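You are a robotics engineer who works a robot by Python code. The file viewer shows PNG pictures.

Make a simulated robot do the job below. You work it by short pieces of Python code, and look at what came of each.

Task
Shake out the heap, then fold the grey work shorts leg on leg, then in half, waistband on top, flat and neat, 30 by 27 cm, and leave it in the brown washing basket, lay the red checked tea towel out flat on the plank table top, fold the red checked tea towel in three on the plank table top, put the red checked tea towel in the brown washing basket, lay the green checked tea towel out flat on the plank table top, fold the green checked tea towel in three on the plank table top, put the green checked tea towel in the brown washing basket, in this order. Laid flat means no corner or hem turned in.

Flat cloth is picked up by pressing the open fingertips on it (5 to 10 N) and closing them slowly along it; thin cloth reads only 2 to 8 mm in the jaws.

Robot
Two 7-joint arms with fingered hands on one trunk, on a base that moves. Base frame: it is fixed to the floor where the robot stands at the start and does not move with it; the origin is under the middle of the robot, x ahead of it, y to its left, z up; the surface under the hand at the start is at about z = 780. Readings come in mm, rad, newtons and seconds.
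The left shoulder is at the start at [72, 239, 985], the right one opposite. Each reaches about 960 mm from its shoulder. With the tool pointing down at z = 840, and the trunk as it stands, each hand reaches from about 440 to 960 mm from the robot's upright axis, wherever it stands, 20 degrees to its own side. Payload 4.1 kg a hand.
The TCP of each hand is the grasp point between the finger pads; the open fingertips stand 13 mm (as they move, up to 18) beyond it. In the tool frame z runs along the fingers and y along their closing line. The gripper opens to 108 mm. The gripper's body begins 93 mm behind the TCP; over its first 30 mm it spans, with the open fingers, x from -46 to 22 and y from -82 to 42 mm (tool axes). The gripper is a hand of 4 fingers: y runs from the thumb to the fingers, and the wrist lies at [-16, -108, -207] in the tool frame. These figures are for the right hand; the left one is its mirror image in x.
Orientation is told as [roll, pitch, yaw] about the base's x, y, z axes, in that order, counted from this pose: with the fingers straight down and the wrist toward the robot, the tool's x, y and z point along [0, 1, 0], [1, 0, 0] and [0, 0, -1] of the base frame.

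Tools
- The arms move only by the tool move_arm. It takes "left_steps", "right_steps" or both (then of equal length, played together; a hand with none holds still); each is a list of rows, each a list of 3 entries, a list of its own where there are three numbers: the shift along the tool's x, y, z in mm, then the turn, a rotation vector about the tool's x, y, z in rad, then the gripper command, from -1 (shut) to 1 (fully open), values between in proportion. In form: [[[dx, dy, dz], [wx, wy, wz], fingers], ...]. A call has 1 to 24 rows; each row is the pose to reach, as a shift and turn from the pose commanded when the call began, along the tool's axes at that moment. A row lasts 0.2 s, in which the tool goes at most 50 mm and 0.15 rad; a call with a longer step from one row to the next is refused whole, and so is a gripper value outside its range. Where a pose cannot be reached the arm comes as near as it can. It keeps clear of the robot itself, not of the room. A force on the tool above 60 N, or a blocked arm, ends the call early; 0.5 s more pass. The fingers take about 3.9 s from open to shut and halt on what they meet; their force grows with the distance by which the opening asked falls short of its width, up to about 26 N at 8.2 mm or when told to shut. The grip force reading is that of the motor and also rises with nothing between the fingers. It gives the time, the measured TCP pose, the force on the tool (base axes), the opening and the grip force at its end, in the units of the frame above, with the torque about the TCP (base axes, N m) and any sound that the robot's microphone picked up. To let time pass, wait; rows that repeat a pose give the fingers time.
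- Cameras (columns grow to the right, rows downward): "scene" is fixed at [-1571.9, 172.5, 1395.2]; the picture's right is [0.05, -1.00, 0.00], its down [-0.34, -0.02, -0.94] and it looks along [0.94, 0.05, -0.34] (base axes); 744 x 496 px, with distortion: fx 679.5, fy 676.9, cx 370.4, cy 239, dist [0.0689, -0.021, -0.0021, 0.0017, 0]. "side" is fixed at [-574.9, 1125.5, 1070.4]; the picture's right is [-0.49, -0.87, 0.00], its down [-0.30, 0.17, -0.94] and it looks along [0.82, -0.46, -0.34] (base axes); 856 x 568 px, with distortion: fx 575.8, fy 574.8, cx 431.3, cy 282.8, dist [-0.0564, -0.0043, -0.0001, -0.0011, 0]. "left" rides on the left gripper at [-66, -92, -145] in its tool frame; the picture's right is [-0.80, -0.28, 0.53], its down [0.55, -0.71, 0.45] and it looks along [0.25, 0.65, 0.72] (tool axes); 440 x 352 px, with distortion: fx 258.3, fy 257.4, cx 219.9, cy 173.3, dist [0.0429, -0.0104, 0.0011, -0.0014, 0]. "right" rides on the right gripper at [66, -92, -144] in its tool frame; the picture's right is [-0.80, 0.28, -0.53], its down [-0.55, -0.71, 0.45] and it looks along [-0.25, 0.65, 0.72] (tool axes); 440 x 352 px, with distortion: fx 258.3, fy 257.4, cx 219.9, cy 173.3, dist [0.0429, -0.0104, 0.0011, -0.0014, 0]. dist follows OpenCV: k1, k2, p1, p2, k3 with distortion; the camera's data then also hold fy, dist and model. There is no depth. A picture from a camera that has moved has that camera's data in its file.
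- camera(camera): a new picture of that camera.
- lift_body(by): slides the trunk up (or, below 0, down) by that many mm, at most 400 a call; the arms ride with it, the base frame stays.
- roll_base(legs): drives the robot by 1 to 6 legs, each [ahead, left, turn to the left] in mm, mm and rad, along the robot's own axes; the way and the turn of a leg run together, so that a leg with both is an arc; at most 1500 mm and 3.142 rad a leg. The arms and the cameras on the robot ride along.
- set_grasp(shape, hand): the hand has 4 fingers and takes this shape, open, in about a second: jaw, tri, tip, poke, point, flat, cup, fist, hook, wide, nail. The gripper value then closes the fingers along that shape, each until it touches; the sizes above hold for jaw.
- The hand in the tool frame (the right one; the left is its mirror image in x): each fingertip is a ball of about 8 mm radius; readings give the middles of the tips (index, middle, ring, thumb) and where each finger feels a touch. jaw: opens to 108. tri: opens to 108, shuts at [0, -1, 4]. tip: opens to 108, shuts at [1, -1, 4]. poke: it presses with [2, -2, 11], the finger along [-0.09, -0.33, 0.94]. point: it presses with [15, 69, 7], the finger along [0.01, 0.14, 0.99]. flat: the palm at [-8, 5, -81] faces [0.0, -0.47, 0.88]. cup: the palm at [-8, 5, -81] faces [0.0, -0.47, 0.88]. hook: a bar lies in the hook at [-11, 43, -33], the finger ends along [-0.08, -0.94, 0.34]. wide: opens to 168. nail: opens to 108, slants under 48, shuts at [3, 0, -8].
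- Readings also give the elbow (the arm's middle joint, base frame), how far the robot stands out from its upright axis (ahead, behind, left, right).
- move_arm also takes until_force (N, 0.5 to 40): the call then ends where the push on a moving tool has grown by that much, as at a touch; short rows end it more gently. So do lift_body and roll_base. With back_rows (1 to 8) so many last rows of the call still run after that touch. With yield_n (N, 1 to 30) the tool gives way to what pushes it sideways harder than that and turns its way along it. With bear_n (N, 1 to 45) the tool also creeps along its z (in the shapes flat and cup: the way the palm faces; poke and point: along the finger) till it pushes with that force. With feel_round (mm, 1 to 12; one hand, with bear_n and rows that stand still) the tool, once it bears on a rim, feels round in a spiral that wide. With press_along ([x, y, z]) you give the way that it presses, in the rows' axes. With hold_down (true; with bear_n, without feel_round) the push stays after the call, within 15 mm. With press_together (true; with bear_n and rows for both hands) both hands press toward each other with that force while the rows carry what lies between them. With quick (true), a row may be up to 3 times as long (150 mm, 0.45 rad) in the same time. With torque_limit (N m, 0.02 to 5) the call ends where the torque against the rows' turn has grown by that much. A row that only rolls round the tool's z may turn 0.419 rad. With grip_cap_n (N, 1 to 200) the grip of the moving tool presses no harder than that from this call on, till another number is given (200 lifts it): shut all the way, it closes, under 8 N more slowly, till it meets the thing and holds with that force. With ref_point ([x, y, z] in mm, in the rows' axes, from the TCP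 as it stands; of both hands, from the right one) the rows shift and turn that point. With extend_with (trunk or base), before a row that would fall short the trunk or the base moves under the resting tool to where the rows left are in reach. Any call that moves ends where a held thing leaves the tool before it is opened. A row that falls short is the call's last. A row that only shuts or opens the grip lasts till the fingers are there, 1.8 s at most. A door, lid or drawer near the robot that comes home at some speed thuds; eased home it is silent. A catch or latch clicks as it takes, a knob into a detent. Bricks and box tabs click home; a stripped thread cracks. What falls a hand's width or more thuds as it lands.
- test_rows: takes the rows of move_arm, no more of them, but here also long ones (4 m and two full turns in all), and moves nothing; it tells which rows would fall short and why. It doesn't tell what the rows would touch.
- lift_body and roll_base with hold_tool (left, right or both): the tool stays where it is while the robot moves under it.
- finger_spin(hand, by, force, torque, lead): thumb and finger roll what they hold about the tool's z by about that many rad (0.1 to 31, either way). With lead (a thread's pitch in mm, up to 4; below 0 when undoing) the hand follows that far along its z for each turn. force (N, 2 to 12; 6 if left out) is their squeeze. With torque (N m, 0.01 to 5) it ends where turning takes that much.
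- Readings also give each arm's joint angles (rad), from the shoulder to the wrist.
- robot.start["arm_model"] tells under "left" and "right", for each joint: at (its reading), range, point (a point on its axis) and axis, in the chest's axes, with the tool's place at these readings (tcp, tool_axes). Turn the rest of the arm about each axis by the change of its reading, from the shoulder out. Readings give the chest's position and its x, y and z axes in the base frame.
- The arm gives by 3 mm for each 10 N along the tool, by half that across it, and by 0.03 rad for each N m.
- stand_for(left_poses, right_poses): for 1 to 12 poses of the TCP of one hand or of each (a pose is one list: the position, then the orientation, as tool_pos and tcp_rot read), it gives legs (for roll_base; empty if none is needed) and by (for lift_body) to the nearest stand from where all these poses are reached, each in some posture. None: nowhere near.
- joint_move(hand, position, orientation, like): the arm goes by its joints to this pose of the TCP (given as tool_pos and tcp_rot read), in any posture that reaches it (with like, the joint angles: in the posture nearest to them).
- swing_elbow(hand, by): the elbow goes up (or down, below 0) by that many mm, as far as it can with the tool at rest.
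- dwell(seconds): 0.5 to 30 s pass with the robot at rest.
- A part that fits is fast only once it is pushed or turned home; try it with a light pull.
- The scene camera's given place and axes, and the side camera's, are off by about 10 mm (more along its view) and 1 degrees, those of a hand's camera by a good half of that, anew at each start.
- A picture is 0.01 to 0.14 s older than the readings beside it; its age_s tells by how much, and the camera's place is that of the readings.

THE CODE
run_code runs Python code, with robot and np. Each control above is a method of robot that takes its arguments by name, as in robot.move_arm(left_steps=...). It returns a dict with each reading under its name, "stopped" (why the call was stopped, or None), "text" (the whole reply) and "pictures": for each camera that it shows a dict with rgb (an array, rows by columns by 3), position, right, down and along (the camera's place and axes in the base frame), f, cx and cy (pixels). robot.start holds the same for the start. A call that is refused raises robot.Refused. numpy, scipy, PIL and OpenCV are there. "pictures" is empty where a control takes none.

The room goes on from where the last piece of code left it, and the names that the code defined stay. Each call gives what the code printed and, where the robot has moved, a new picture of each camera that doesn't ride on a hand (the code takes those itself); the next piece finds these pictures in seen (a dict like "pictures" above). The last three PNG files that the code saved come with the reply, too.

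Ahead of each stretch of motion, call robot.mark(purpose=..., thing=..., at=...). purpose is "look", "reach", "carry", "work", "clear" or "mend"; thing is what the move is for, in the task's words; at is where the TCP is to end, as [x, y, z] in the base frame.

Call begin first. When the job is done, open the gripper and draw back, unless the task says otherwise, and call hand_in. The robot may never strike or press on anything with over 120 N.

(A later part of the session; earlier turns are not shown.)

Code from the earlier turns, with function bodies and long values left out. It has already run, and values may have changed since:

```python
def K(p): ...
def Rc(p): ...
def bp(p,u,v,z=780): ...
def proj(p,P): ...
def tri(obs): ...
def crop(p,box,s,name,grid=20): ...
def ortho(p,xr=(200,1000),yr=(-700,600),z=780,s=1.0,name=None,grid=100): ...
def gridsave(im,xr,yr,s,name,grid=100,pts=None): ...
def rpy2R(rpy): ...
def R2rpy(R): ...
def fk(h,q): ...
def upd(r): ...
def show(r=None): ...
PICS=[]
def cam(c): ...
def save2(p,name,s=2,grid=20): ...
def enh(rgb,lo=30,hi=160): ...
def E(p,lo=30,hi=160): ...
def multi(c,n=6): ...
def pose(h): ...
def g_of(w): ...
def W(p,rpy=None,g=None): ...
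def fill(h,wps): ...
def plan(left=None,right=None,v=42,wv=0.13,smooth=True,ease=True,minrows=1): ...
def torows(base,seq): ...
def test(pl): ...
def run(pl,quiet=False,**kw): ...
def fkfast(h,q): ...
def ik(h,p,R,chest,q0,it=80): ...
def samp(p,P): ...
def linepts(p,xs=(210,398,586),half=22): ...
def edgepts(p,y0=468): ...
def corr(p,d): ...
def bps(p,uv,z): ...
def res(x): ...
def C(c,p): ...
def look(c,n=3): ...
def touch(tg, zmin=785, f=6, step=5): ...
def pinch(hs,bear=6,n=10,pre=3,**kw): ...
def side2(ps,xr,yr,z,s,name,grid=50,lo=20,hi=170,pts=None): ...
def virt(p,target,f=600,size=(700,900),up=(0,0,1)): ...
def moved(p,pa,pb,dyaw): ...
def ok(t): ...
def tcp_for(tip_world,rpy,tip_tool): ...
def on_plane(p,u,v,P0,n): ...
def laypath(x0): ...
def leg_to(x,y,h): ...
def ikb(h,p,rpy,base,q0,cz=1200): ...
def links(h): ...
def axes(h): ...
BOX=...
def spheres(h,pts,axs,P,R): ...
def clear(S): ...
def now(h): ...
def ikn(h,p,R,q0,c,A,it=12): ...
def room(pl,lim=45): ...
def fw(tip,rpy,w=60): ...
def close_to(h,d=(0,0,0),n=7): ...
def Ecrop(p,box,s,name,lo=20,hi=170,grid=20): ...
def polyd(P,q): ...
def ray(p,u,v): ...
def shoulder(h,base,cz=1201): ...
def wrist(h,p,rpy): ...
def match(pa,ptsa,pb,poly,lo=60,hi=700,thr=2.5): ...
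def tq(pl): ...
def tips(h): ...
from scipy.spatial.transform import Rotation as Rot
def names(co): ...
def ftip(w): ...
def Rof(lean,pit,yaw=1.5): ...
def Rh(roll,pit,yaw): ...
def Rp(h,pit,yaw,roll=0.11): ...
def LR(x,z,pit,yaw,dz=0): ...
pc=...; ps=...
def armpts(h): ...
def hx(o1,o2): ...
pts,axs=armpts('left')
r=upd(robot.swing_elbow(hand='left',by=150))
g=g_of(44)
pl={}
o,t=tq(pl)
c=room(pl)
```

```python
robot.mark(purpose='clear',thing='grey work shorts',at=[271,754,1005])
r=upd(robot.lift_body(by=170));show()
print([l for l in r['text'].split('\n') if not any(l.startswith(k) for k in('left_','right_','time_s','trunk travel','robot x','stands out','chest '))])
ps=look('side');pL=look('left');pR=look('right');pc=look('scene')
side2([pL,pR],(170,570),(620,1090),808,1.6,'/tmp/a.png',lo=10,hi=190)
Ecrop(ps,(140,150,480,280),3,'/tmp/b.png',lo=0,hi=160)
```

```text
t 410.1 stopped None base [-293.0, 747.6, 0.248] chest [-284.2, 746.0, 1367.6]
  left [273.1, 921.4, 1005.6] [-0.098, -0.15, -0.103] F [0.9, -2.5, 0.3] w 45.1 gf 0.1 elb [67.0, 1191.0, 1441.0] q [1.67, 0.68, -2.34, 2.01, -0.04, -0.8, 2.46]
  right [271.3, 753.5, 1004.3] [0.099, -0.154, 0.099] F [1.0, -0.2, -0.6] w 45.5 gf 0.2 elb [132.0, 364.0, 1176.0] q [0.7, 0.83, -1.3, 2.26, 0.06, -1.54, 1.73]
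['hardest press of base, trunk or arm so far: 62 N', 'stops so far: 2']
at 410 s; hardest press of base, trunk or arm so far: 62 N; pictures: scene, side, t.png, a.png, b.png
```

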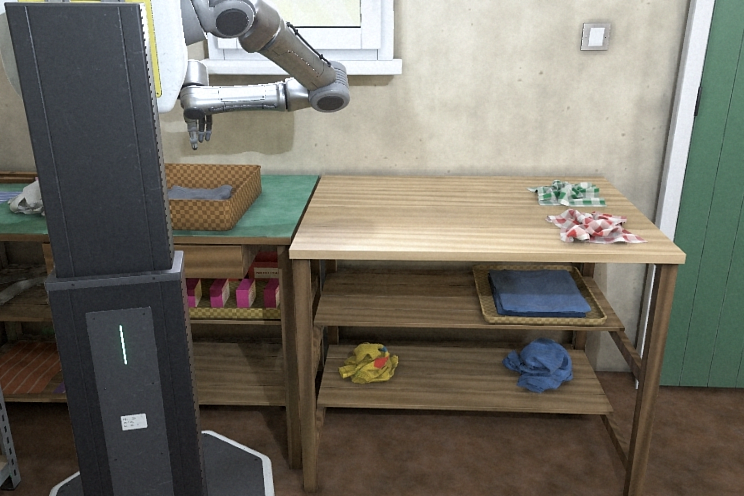

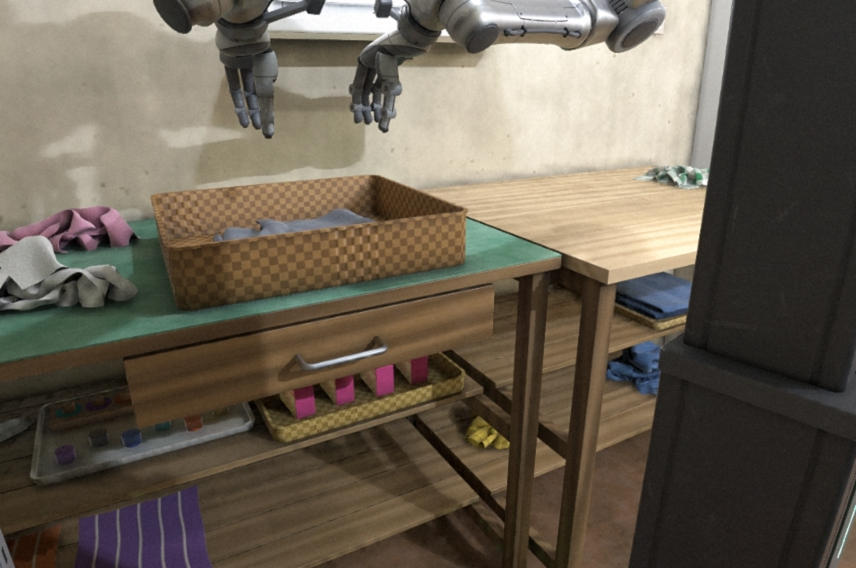

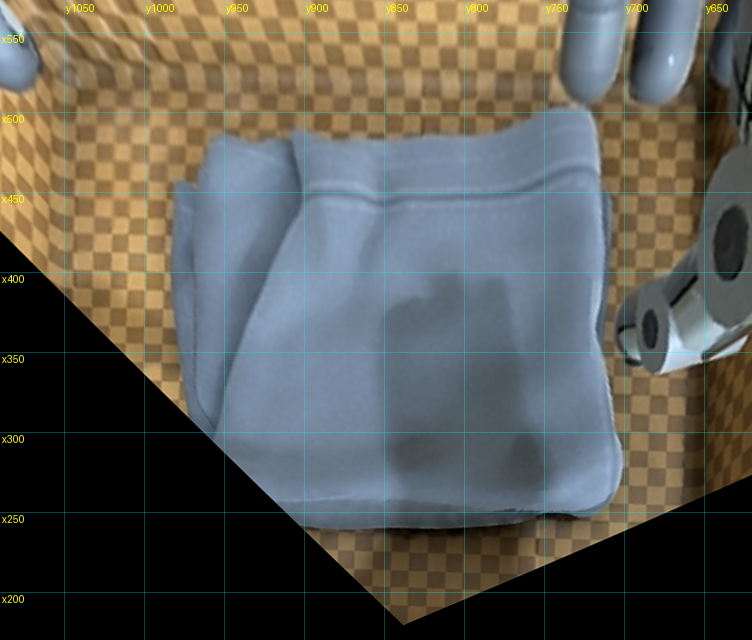

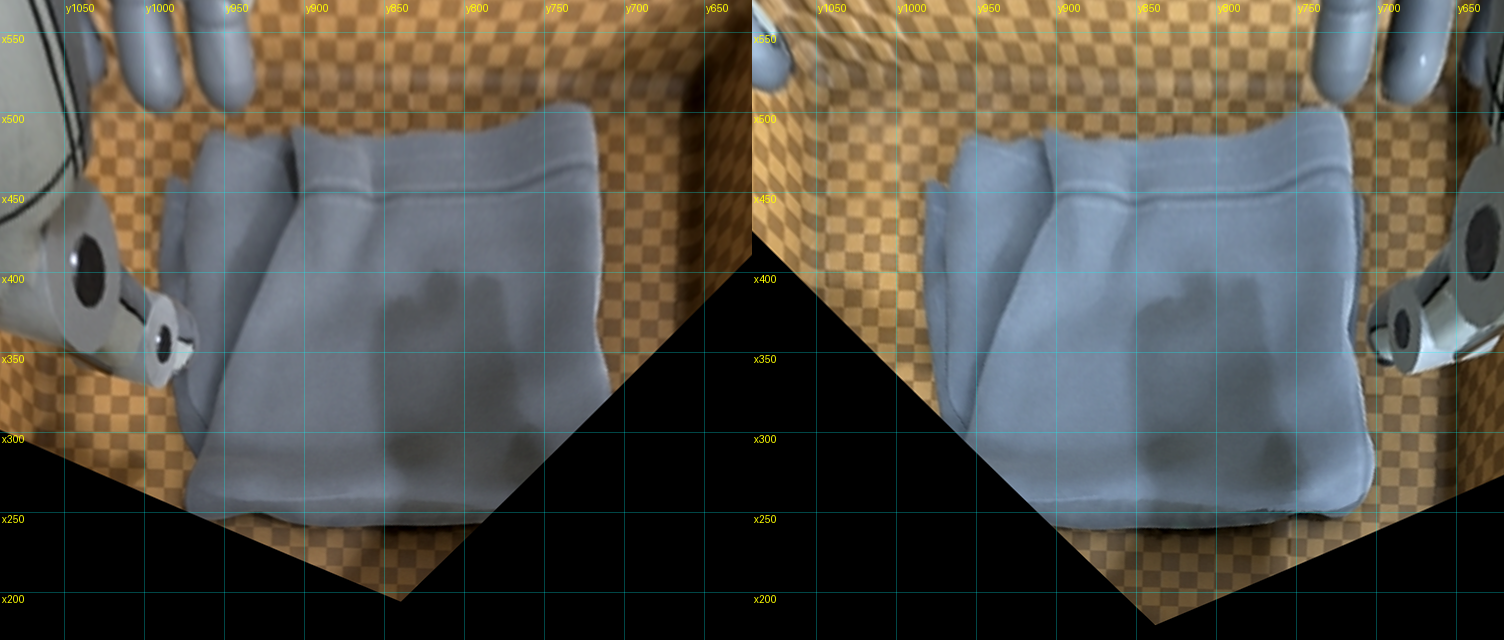

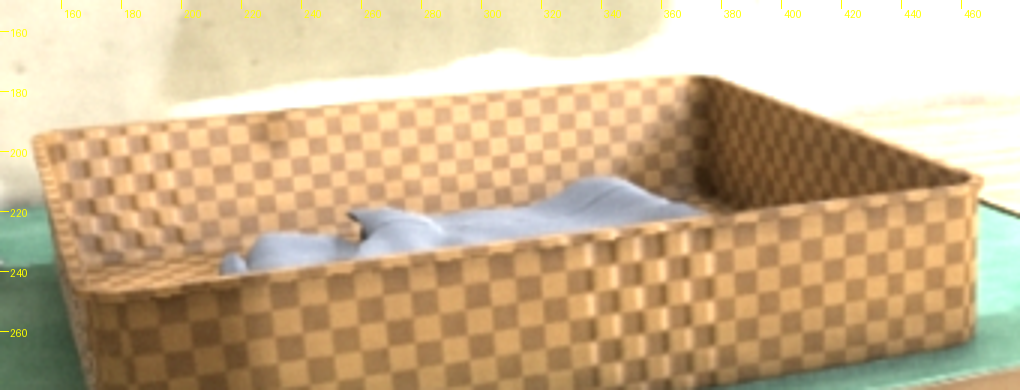

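```python
leg=leg_to(-420,-290,0.0);print(leg)
robot.mark(purpose='reach',thing='red checked tea towel',at=[128,-423,1005])
r=upd(robot.roll_base(legs=[leg]));show()
print([l for l in r['text'].split('\n') if not any(l.startswith(k) for k in('left_','right_','time_s','trunk travel','robot x','stands out','chest '))])
ps=look('side');pL=look('left');pR=look('right');pc=look('scene')
side2([pL,pR],(20,480),(-560,-160),795,2.0,'/tmp/a.png',lo=0,hi=255)
save2(pL,'/tmp/b.png',2);save2(pR,'/tmp/c.png',2)
```

```text
[-255.0, -1016.5, -0.248]
t 415.4 stopped None base [-430.5, -303.8, -0.033] chest [-425.1, -307.8, 1367.6]
  left [159.6, -293.5, 1006.2] [-0.096, -0.152, -0.386] F [0.6, -1.1, 1.7] w 45.1 gf 0.1 elb [36.0, 24.0, 1441.0] q [1.67, 0.68, -2.34, 2.01, -0.04, -0.8, 2.45]
  right [111.0, -454.1, 1005.0] [0.101, -0.154, -0.181] F [1.3, 0.3, -1.4] w 45.5 gf 0.2 elb [-130.0, -788.0, 1176.0] q [0.71, 0.83, -1.3, 2.26, 0.06, -1.54, 1.73]
['hardest press of base, trunk or arm so far: 62 N', 'stops so far: 2']
at 415 s; hardest press of base, trunk or arm so far: 62 N; pictures: scene, side, a.png, b.png, c.png
```

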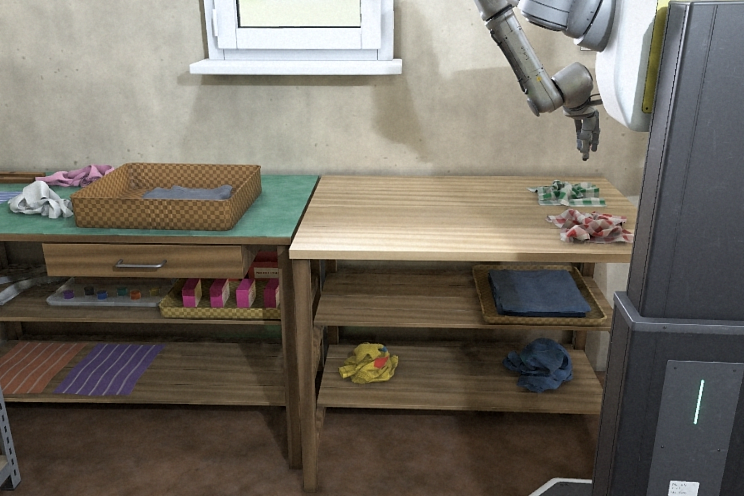

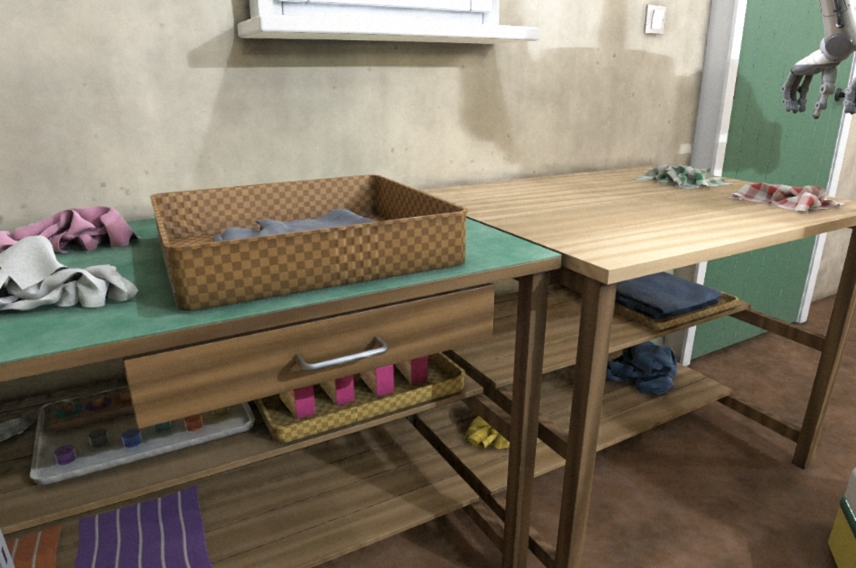

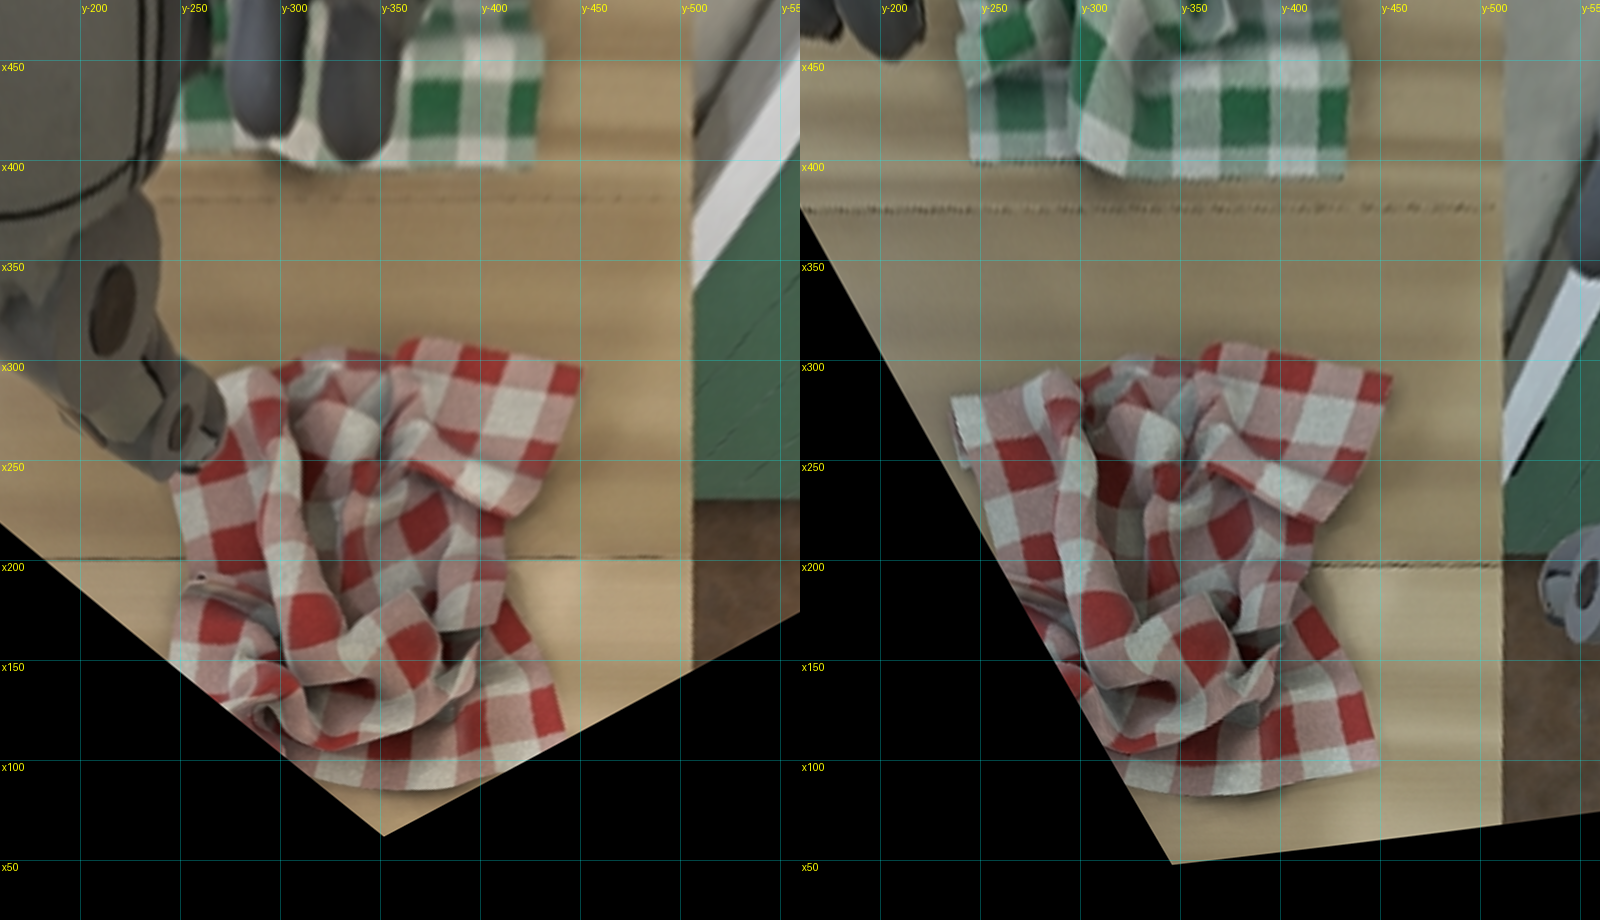

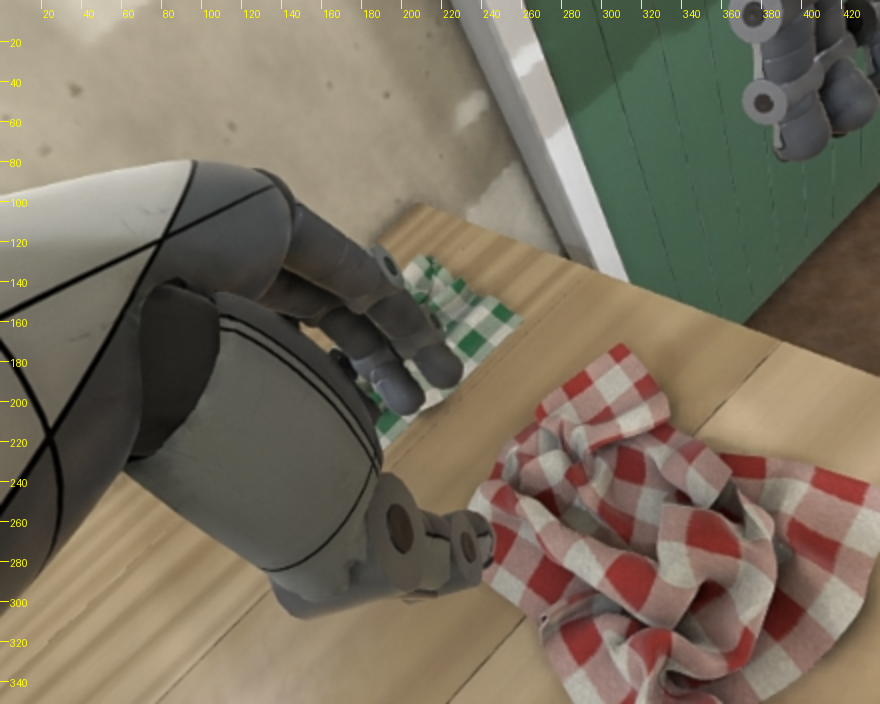

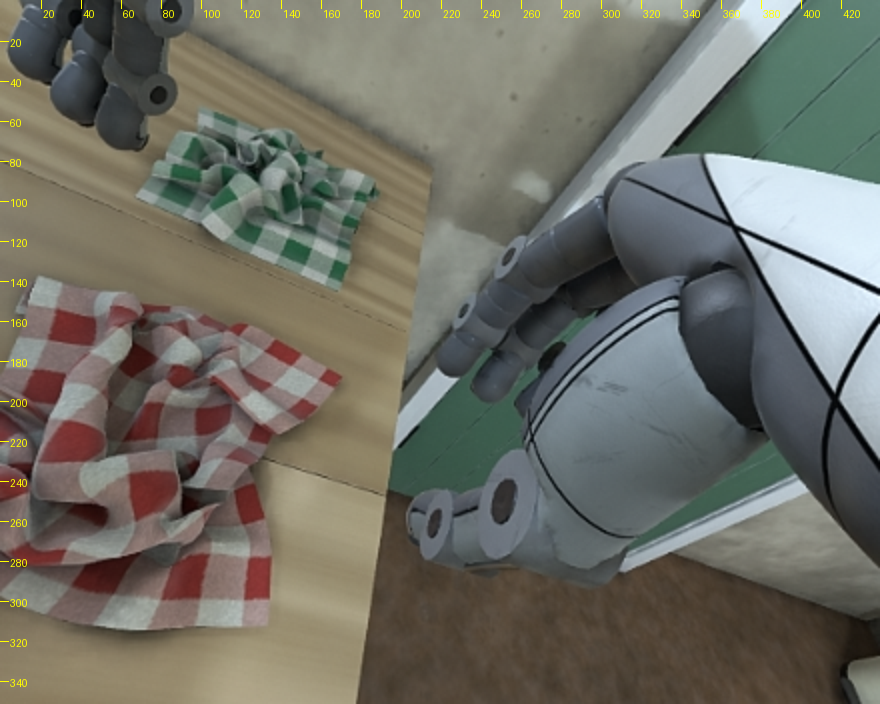

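```python
Ecrop(pL,(225,160,440,352),5,'/tmp/a.png',lo=0,hi=200,grid=20)
Ecrop(pR,(0,125,190,325),5,'/tmp/b.png',lo=0,hi=180,grid=20)
pc2=look('scene',6);Ecrop(pc2,(520,170,640,255),10,'/tmp/c.png',lo=0,hi=230,grid=10)
```

```text
at 415 s; hardest press of base, trunk or arm so far: 62 N; pictures: a.png, b.png, c.png
```

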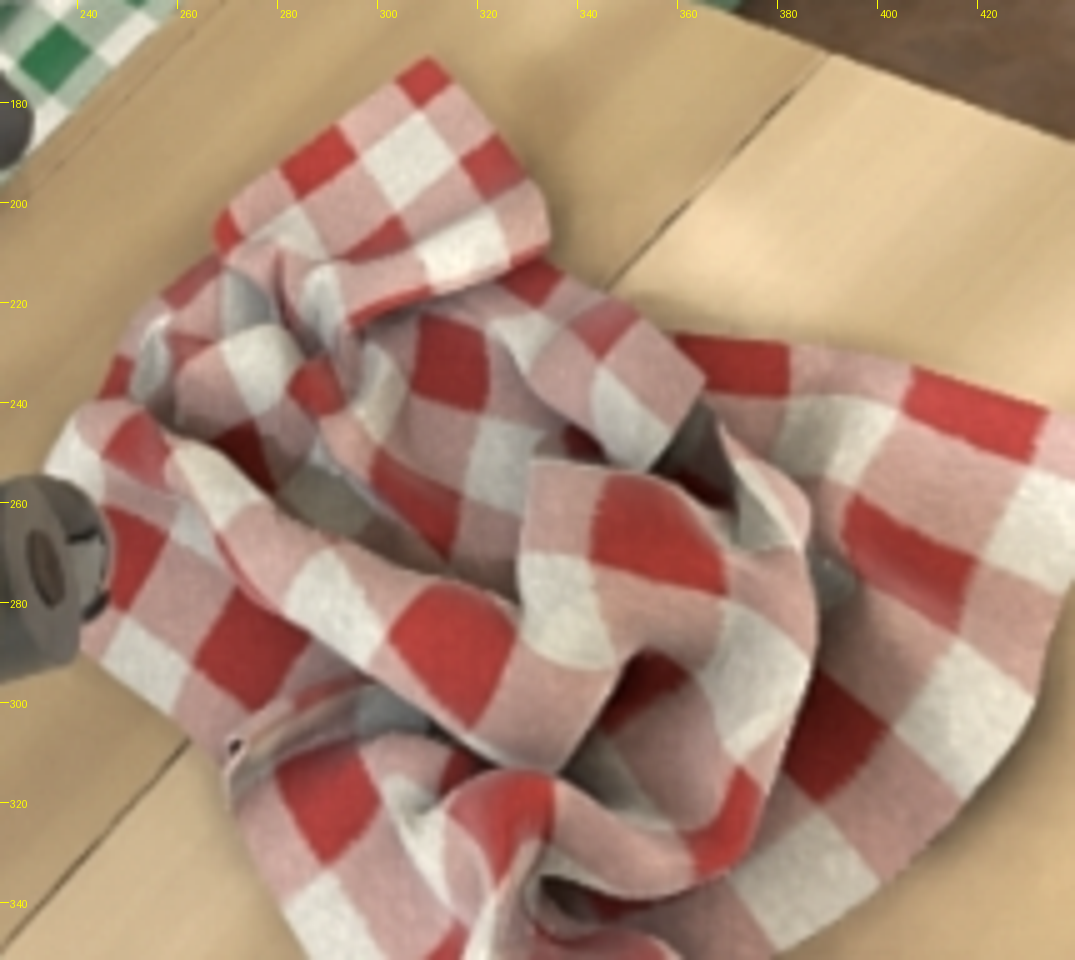

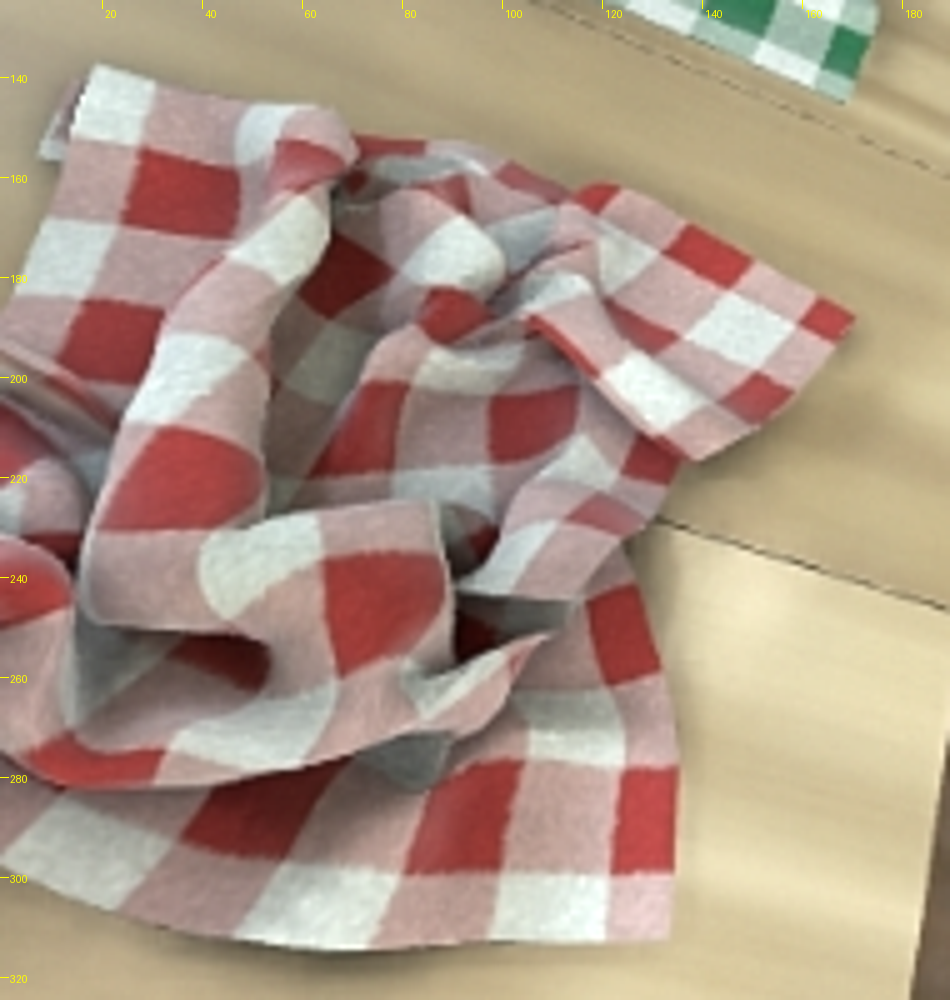

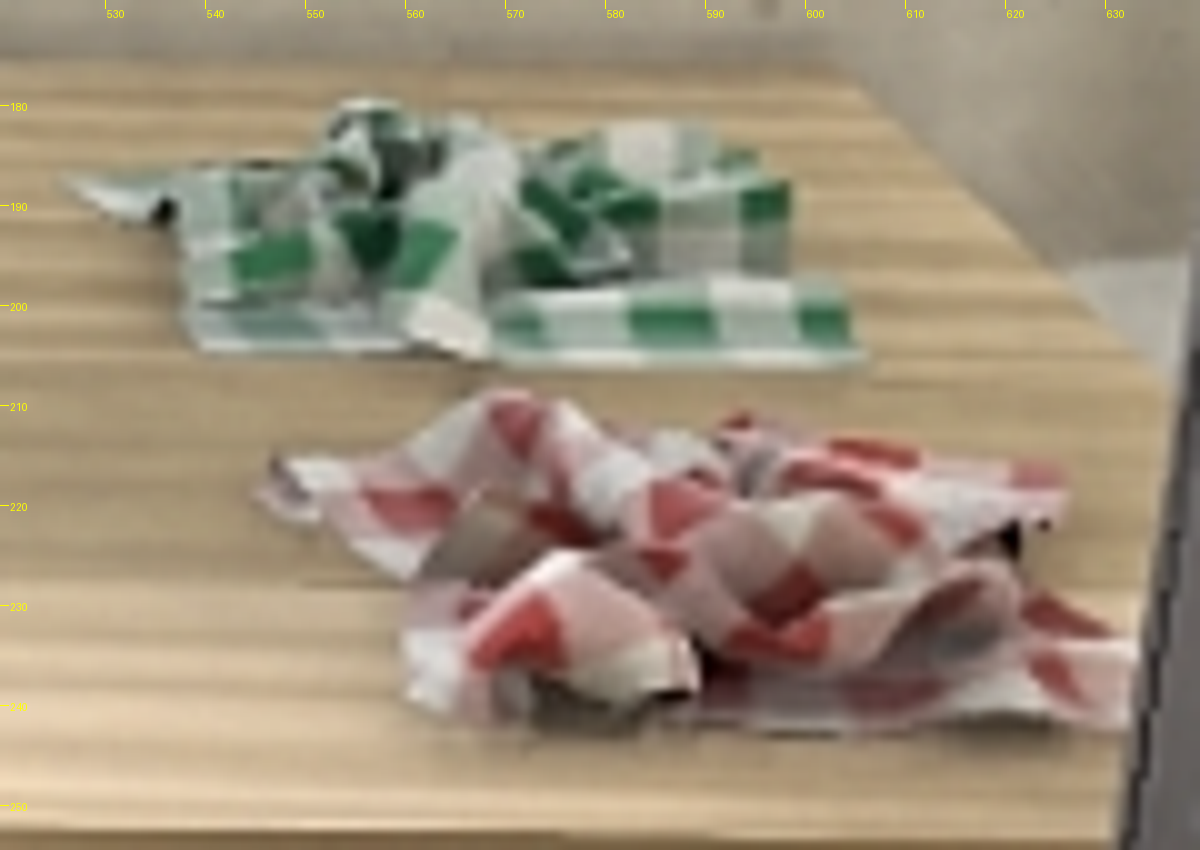

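```python
g=g_of(30)
pl=plan(left=[W((75,-225,915),(-0.08,0,-0.1),g)],right=[W((75,-450,915),(0.08,0,0.05),g)],v=36)
o,t=tq(pl);print(t);c=room(pl)
if o and c>20:
    robot.mark(purpose='reach',thing='red checked tea towel',at=[75,-450,915])
    run(pl)
    pL=look('left');pR=look('right')
    side2([pL,pR],(40,340),(-490,-200),795,2.8,'/tmp/a.png',lo=0,hi=230)
    save2(E(pL,0,220),'/tmp/b.png',3);save2(E(pR,0,200),'/tmp/c.png',3)
```

```text
TEST 5 rows: every row is in reach
ROOM left {} end q [ 1.49  0.66 -2.41  2.12  0.06 -1.07  2.58]
ROOM right {} end q [ 0.65  0.86 -1.4   2.14  0.11 -1.24  1.59]
t 416.9 stopped None base [-430.4, -303.3, -0.033] chest [-424.8, -305.0, 1367.5]
  left [75.2, -223.5, 914.6] [-0.084, 0.002, -0.103] F [1.6, -2.5, 3.1] w 29.2 gf 0.0 elb [9.0, 93.0, 1319.0] q [1.3, 0.77, -2.16, 2.14, 0.09, -1.14, 2.31]
  right [75.4, -448.8, 914.7] [0.077, 0.002, 0.045] F [-0.2, -0.7, 2.1] w 30.2 gf 0.1 elb [-152.0, -800.0, 1168.0] q [0.65, 0.86, -1.4, 2.15, 0.11, -1.25, 1.59]
NOTE ["left joints allow a turn about the tool's z of: [6.283, -1.396]", "right joints allow a turn about the tool's z of: [1.396, -6.109]", 'hardest press of base, trunk or arm so far: 62 N', 'stops so far: 2']
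at 417 s; hardest press of base, trunk or arm so far: 62 N; pictures: scene, side, a.png, b.png, c.png
```

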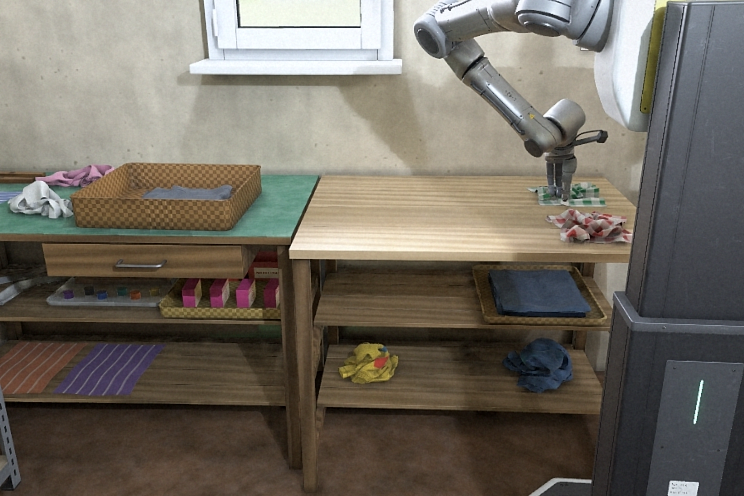

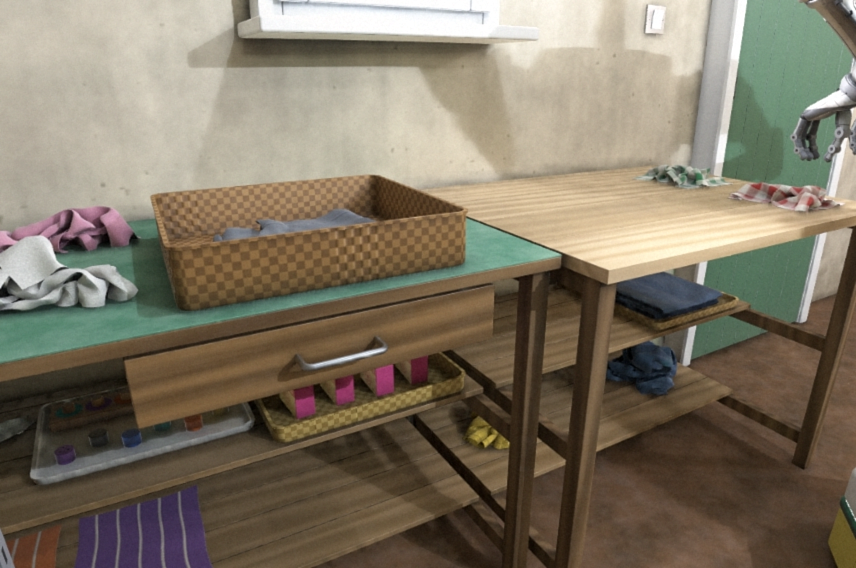

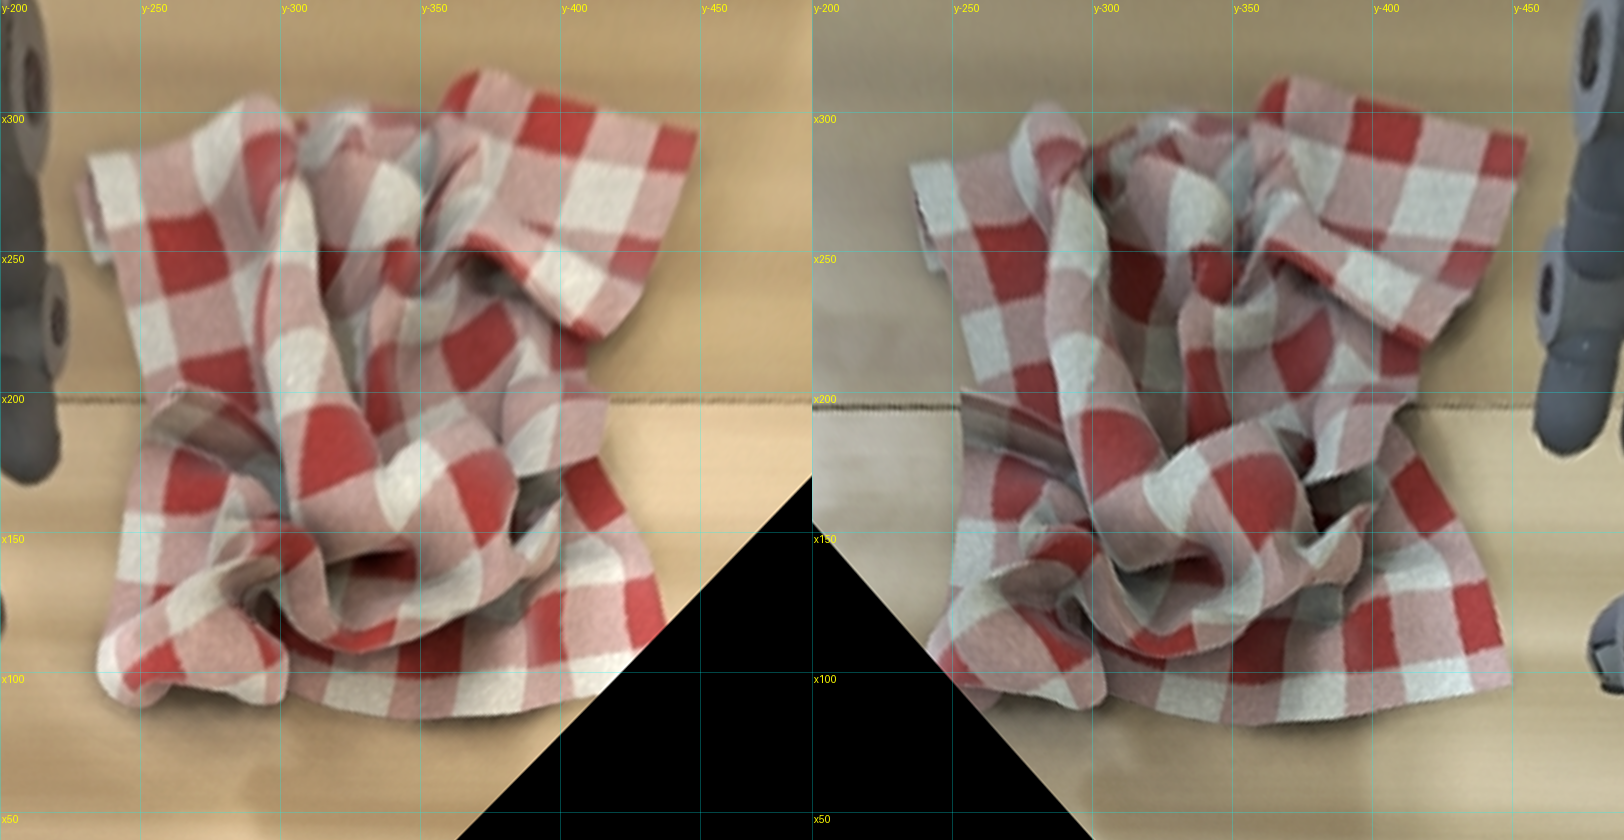

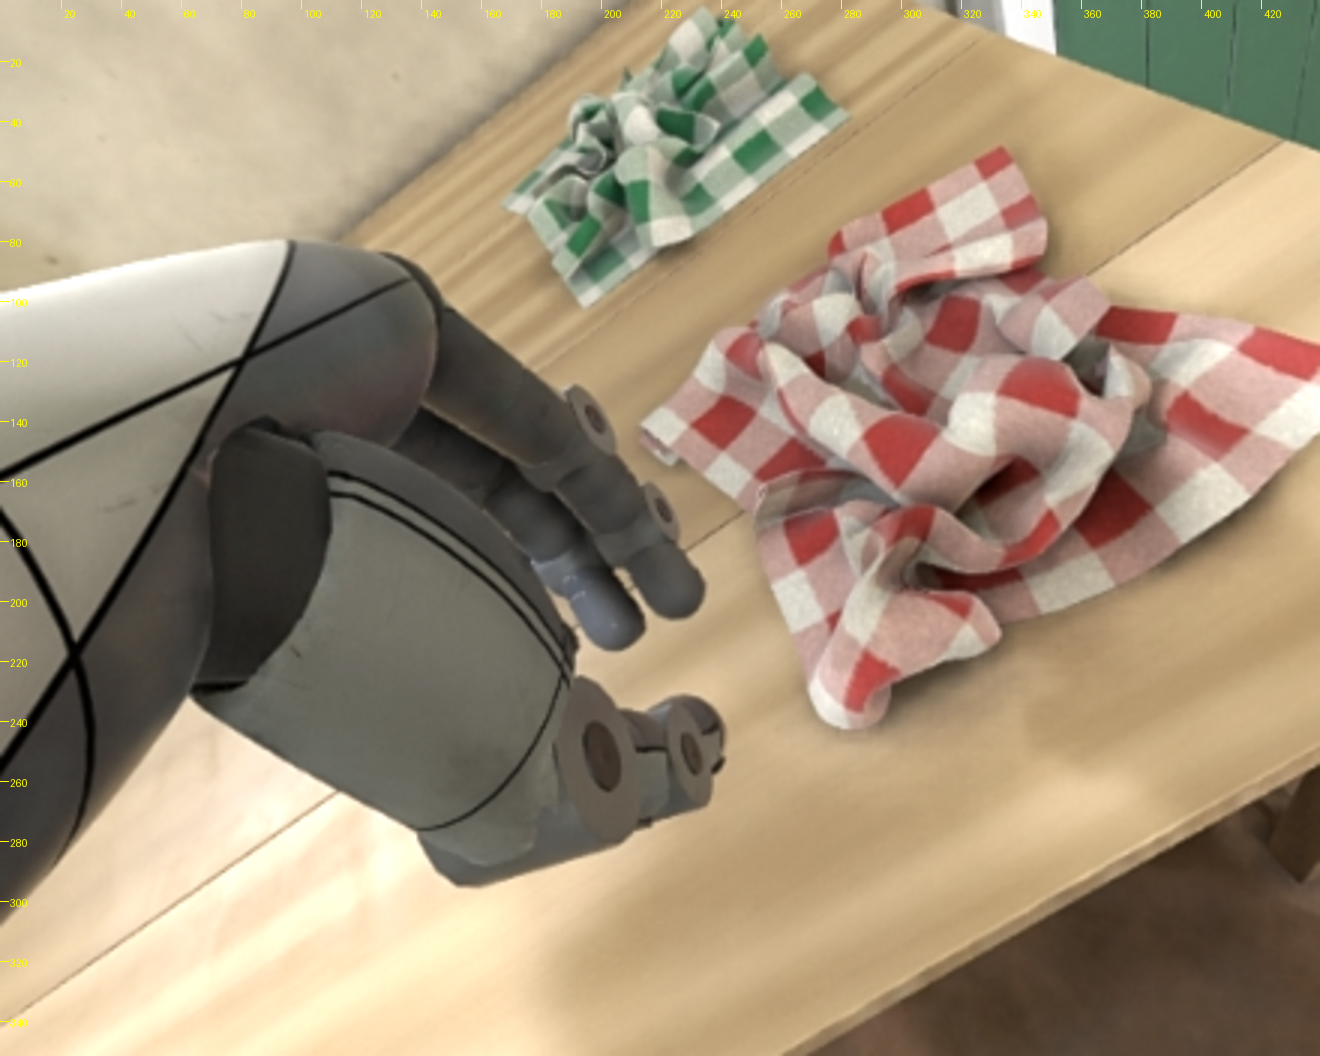

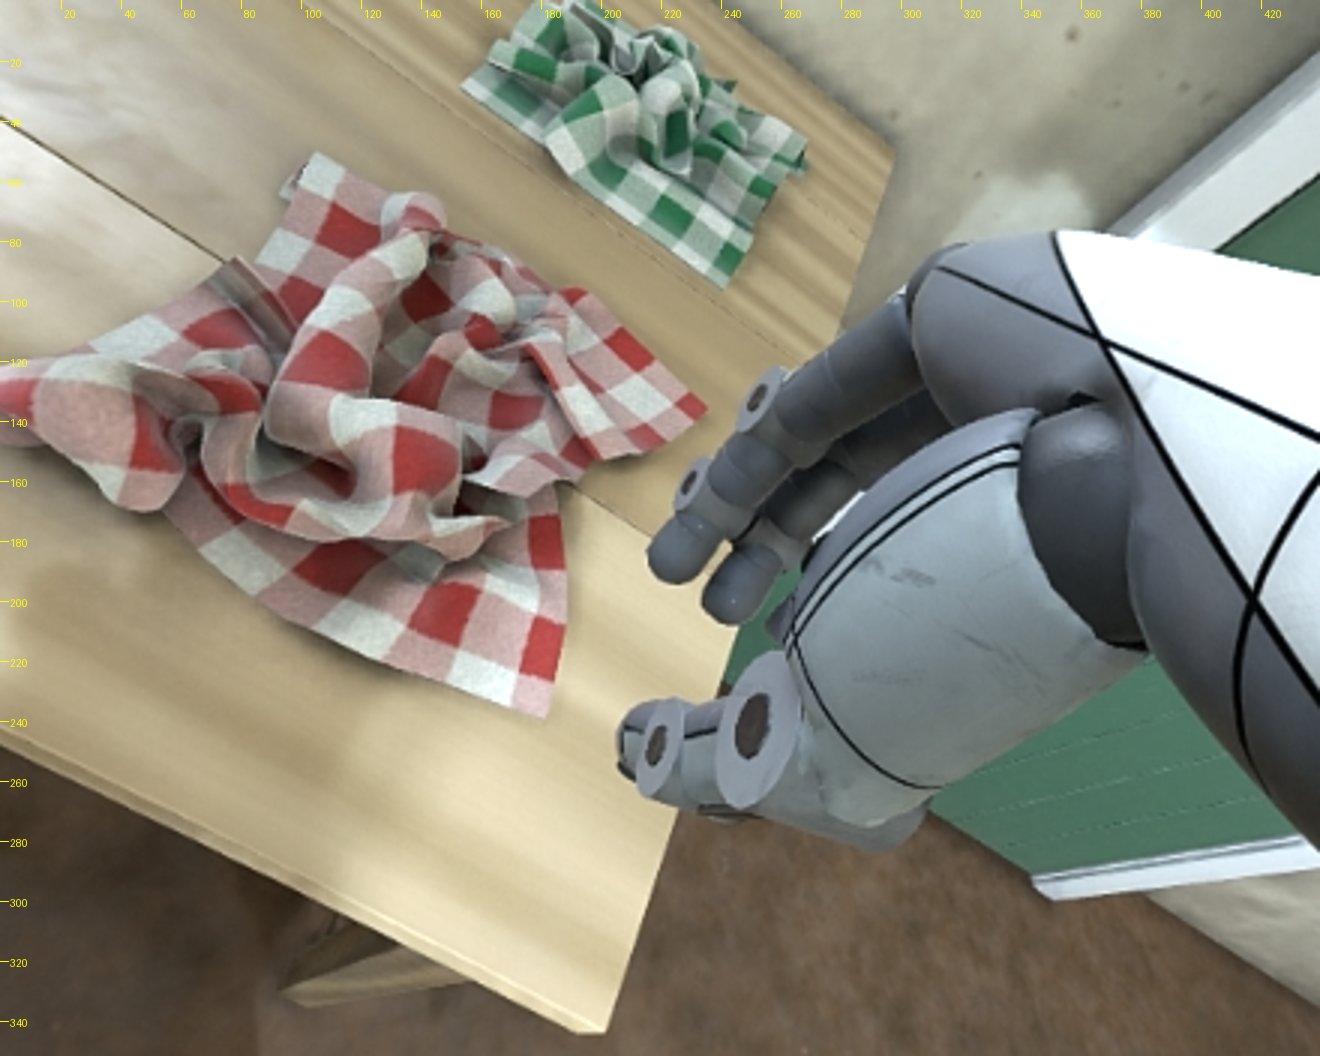

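```python
print('A',tri([(pL,334,48.5),(pR,236,135.5)]))
print('A-edge pts',tri([(pL,348.5,83),(pR,211,150.5)]),tri([(pL,281,75.5),(pR,192,95.5)]))
for z in (784,788): print('B',bp(pR,181.5,239,z).round(1),'near edge',bp(pR,130,219,z).round(1),'right edge',bp(pR,189,196,z).round(1))
g=g_of(32)
RA=Rh(0.05,-0.03,1.34);RB=Rh(-0.05,-0.03,-1.42)
Rw=[W((170,-470,965),(0.05,0,0.6),g),W((278,-420,985),RA,g)]
Lw=[W((90,-300,965),(-0.05,0,-0.8),g),W((112,-415,985),RB,g)]
pl=plan(left=Lw,right=Rw,v=40)
o,t=tq(pl);print(len(pl['left']),t);c=room(pl)
```

```text
A (array([ 307.29595608, -458.62805844,  781.40922155]), [0.023377071861077656, 0.02337707186098624])
A-edge pts (array([ 248.05106295, -434.06768128,  772.12899761]), [5.045028065157769, 5.045028065157782]) (array([ 291.21777666, -366.43612664,  811.23893505]), [1.2148298855956254, 1.2148298855958568])
B [ 101.1 -452.2  784. ] near edge [  91.5 -392.4  784. ] right edge [ 155.3 -436.6  784. ]
B [  99.3 -451.4  788. ] near edge [  89.9 -392.5  788. ] right edge [ 152.7 -436.   788. ]
13 TEST 13 rows: every row is in reach
ROOM left {} end q [ 1.61  0.49 -2.17  1.63 -0.01  0.05  1.69]
ROOM right {} end q [ 1.31  0.69 -1.5   1.26  2.1  -0.74 -0.85]
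at 417 s; hardest press of base, trunk or arm so far: 62 N; pictures: scene, side
```

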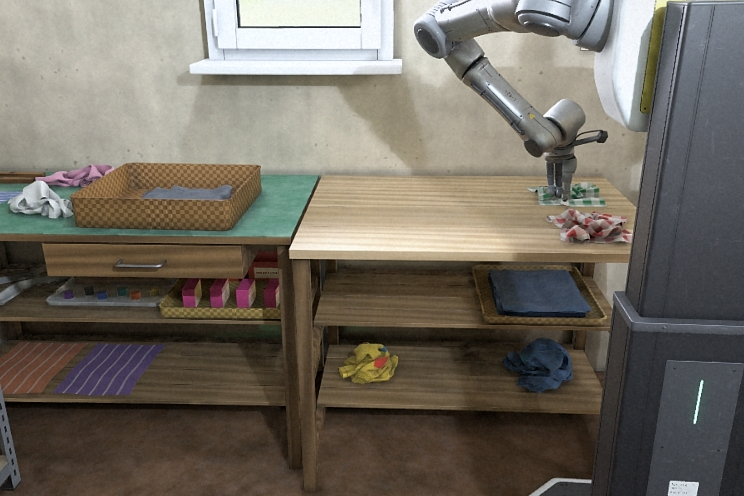

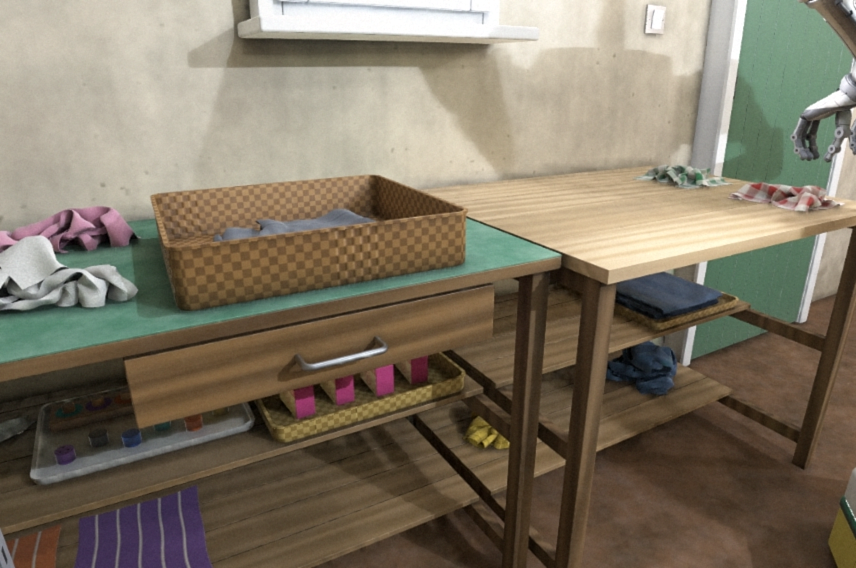

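```python
RA=Rh(0.05,-0.03,1.42)
Rw=[W((170,-470,965),(0.05,0,0.6),g),W((283,-424,985),RA,g)]
Lw=[W((90,-300,965),(-0.05,0,-0.8),g),W((115,-417,985),RB,g)]
pl=plan(left=Lw,right=Rw,v=40)
o,t=tq(pl);print(t)
if o:
    robot.mark(purpose='reach',thing='red checked tea towel',at=[283,-424,835])
    r=run(pl,quiet=True)
    if not r['stopped']:
        upd(robot.lift_body(by=-150));show()
    pL=look('left');pR=look('right')
    save2(E(pL,0,220),'/tmp/b.png',2);save2(E(pR,0,200),'/tmp/c.png',2)
    side2([pL,pR],(60,340),(-490,-300),785,3,'/tmp/a.png',lo=0,hi=230)
```

```text
TEST 13 rows: every row is in reach
NOTE ["left joints allow a turn about the tool's z of: [1.571, -2.618]", "right joints allow a turn about the tool's z of: [0.349, -0.524]", 'hardest press of base, trunk or arm so far: 62 N', 'stops so far: 2']
t 422.5 stopped None base [-430.4, -303.3, -0.033] chest [-423.9, -305.6, 1217.2]
  left [114.8, -417.5, 836.0] [-0.051, -0.024, -1.417] F [0.8, -1.0, 2.0] w 31.9 gf 0.1 elb [52.0, -48.0, 1255.9] q [1.63, 0.48, -2.18, 1.62, -0.05, 0.05, 1.74]
  right [282.6, -422.8, 836.7] [0.047, -0.035, 1.424] F [0.7, -0.3, 0.7] w 29.2 gf 0.1 elb [3.0, -688.0, 1168.0] q [1.28, 0.67, -1.42, 1.2, 2.1, -0.85, -0.96]
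at 422 s; hardest press of base, trunk or arm so far: 62 N; pictures: scene, side, c.png, t.png, a.png
```

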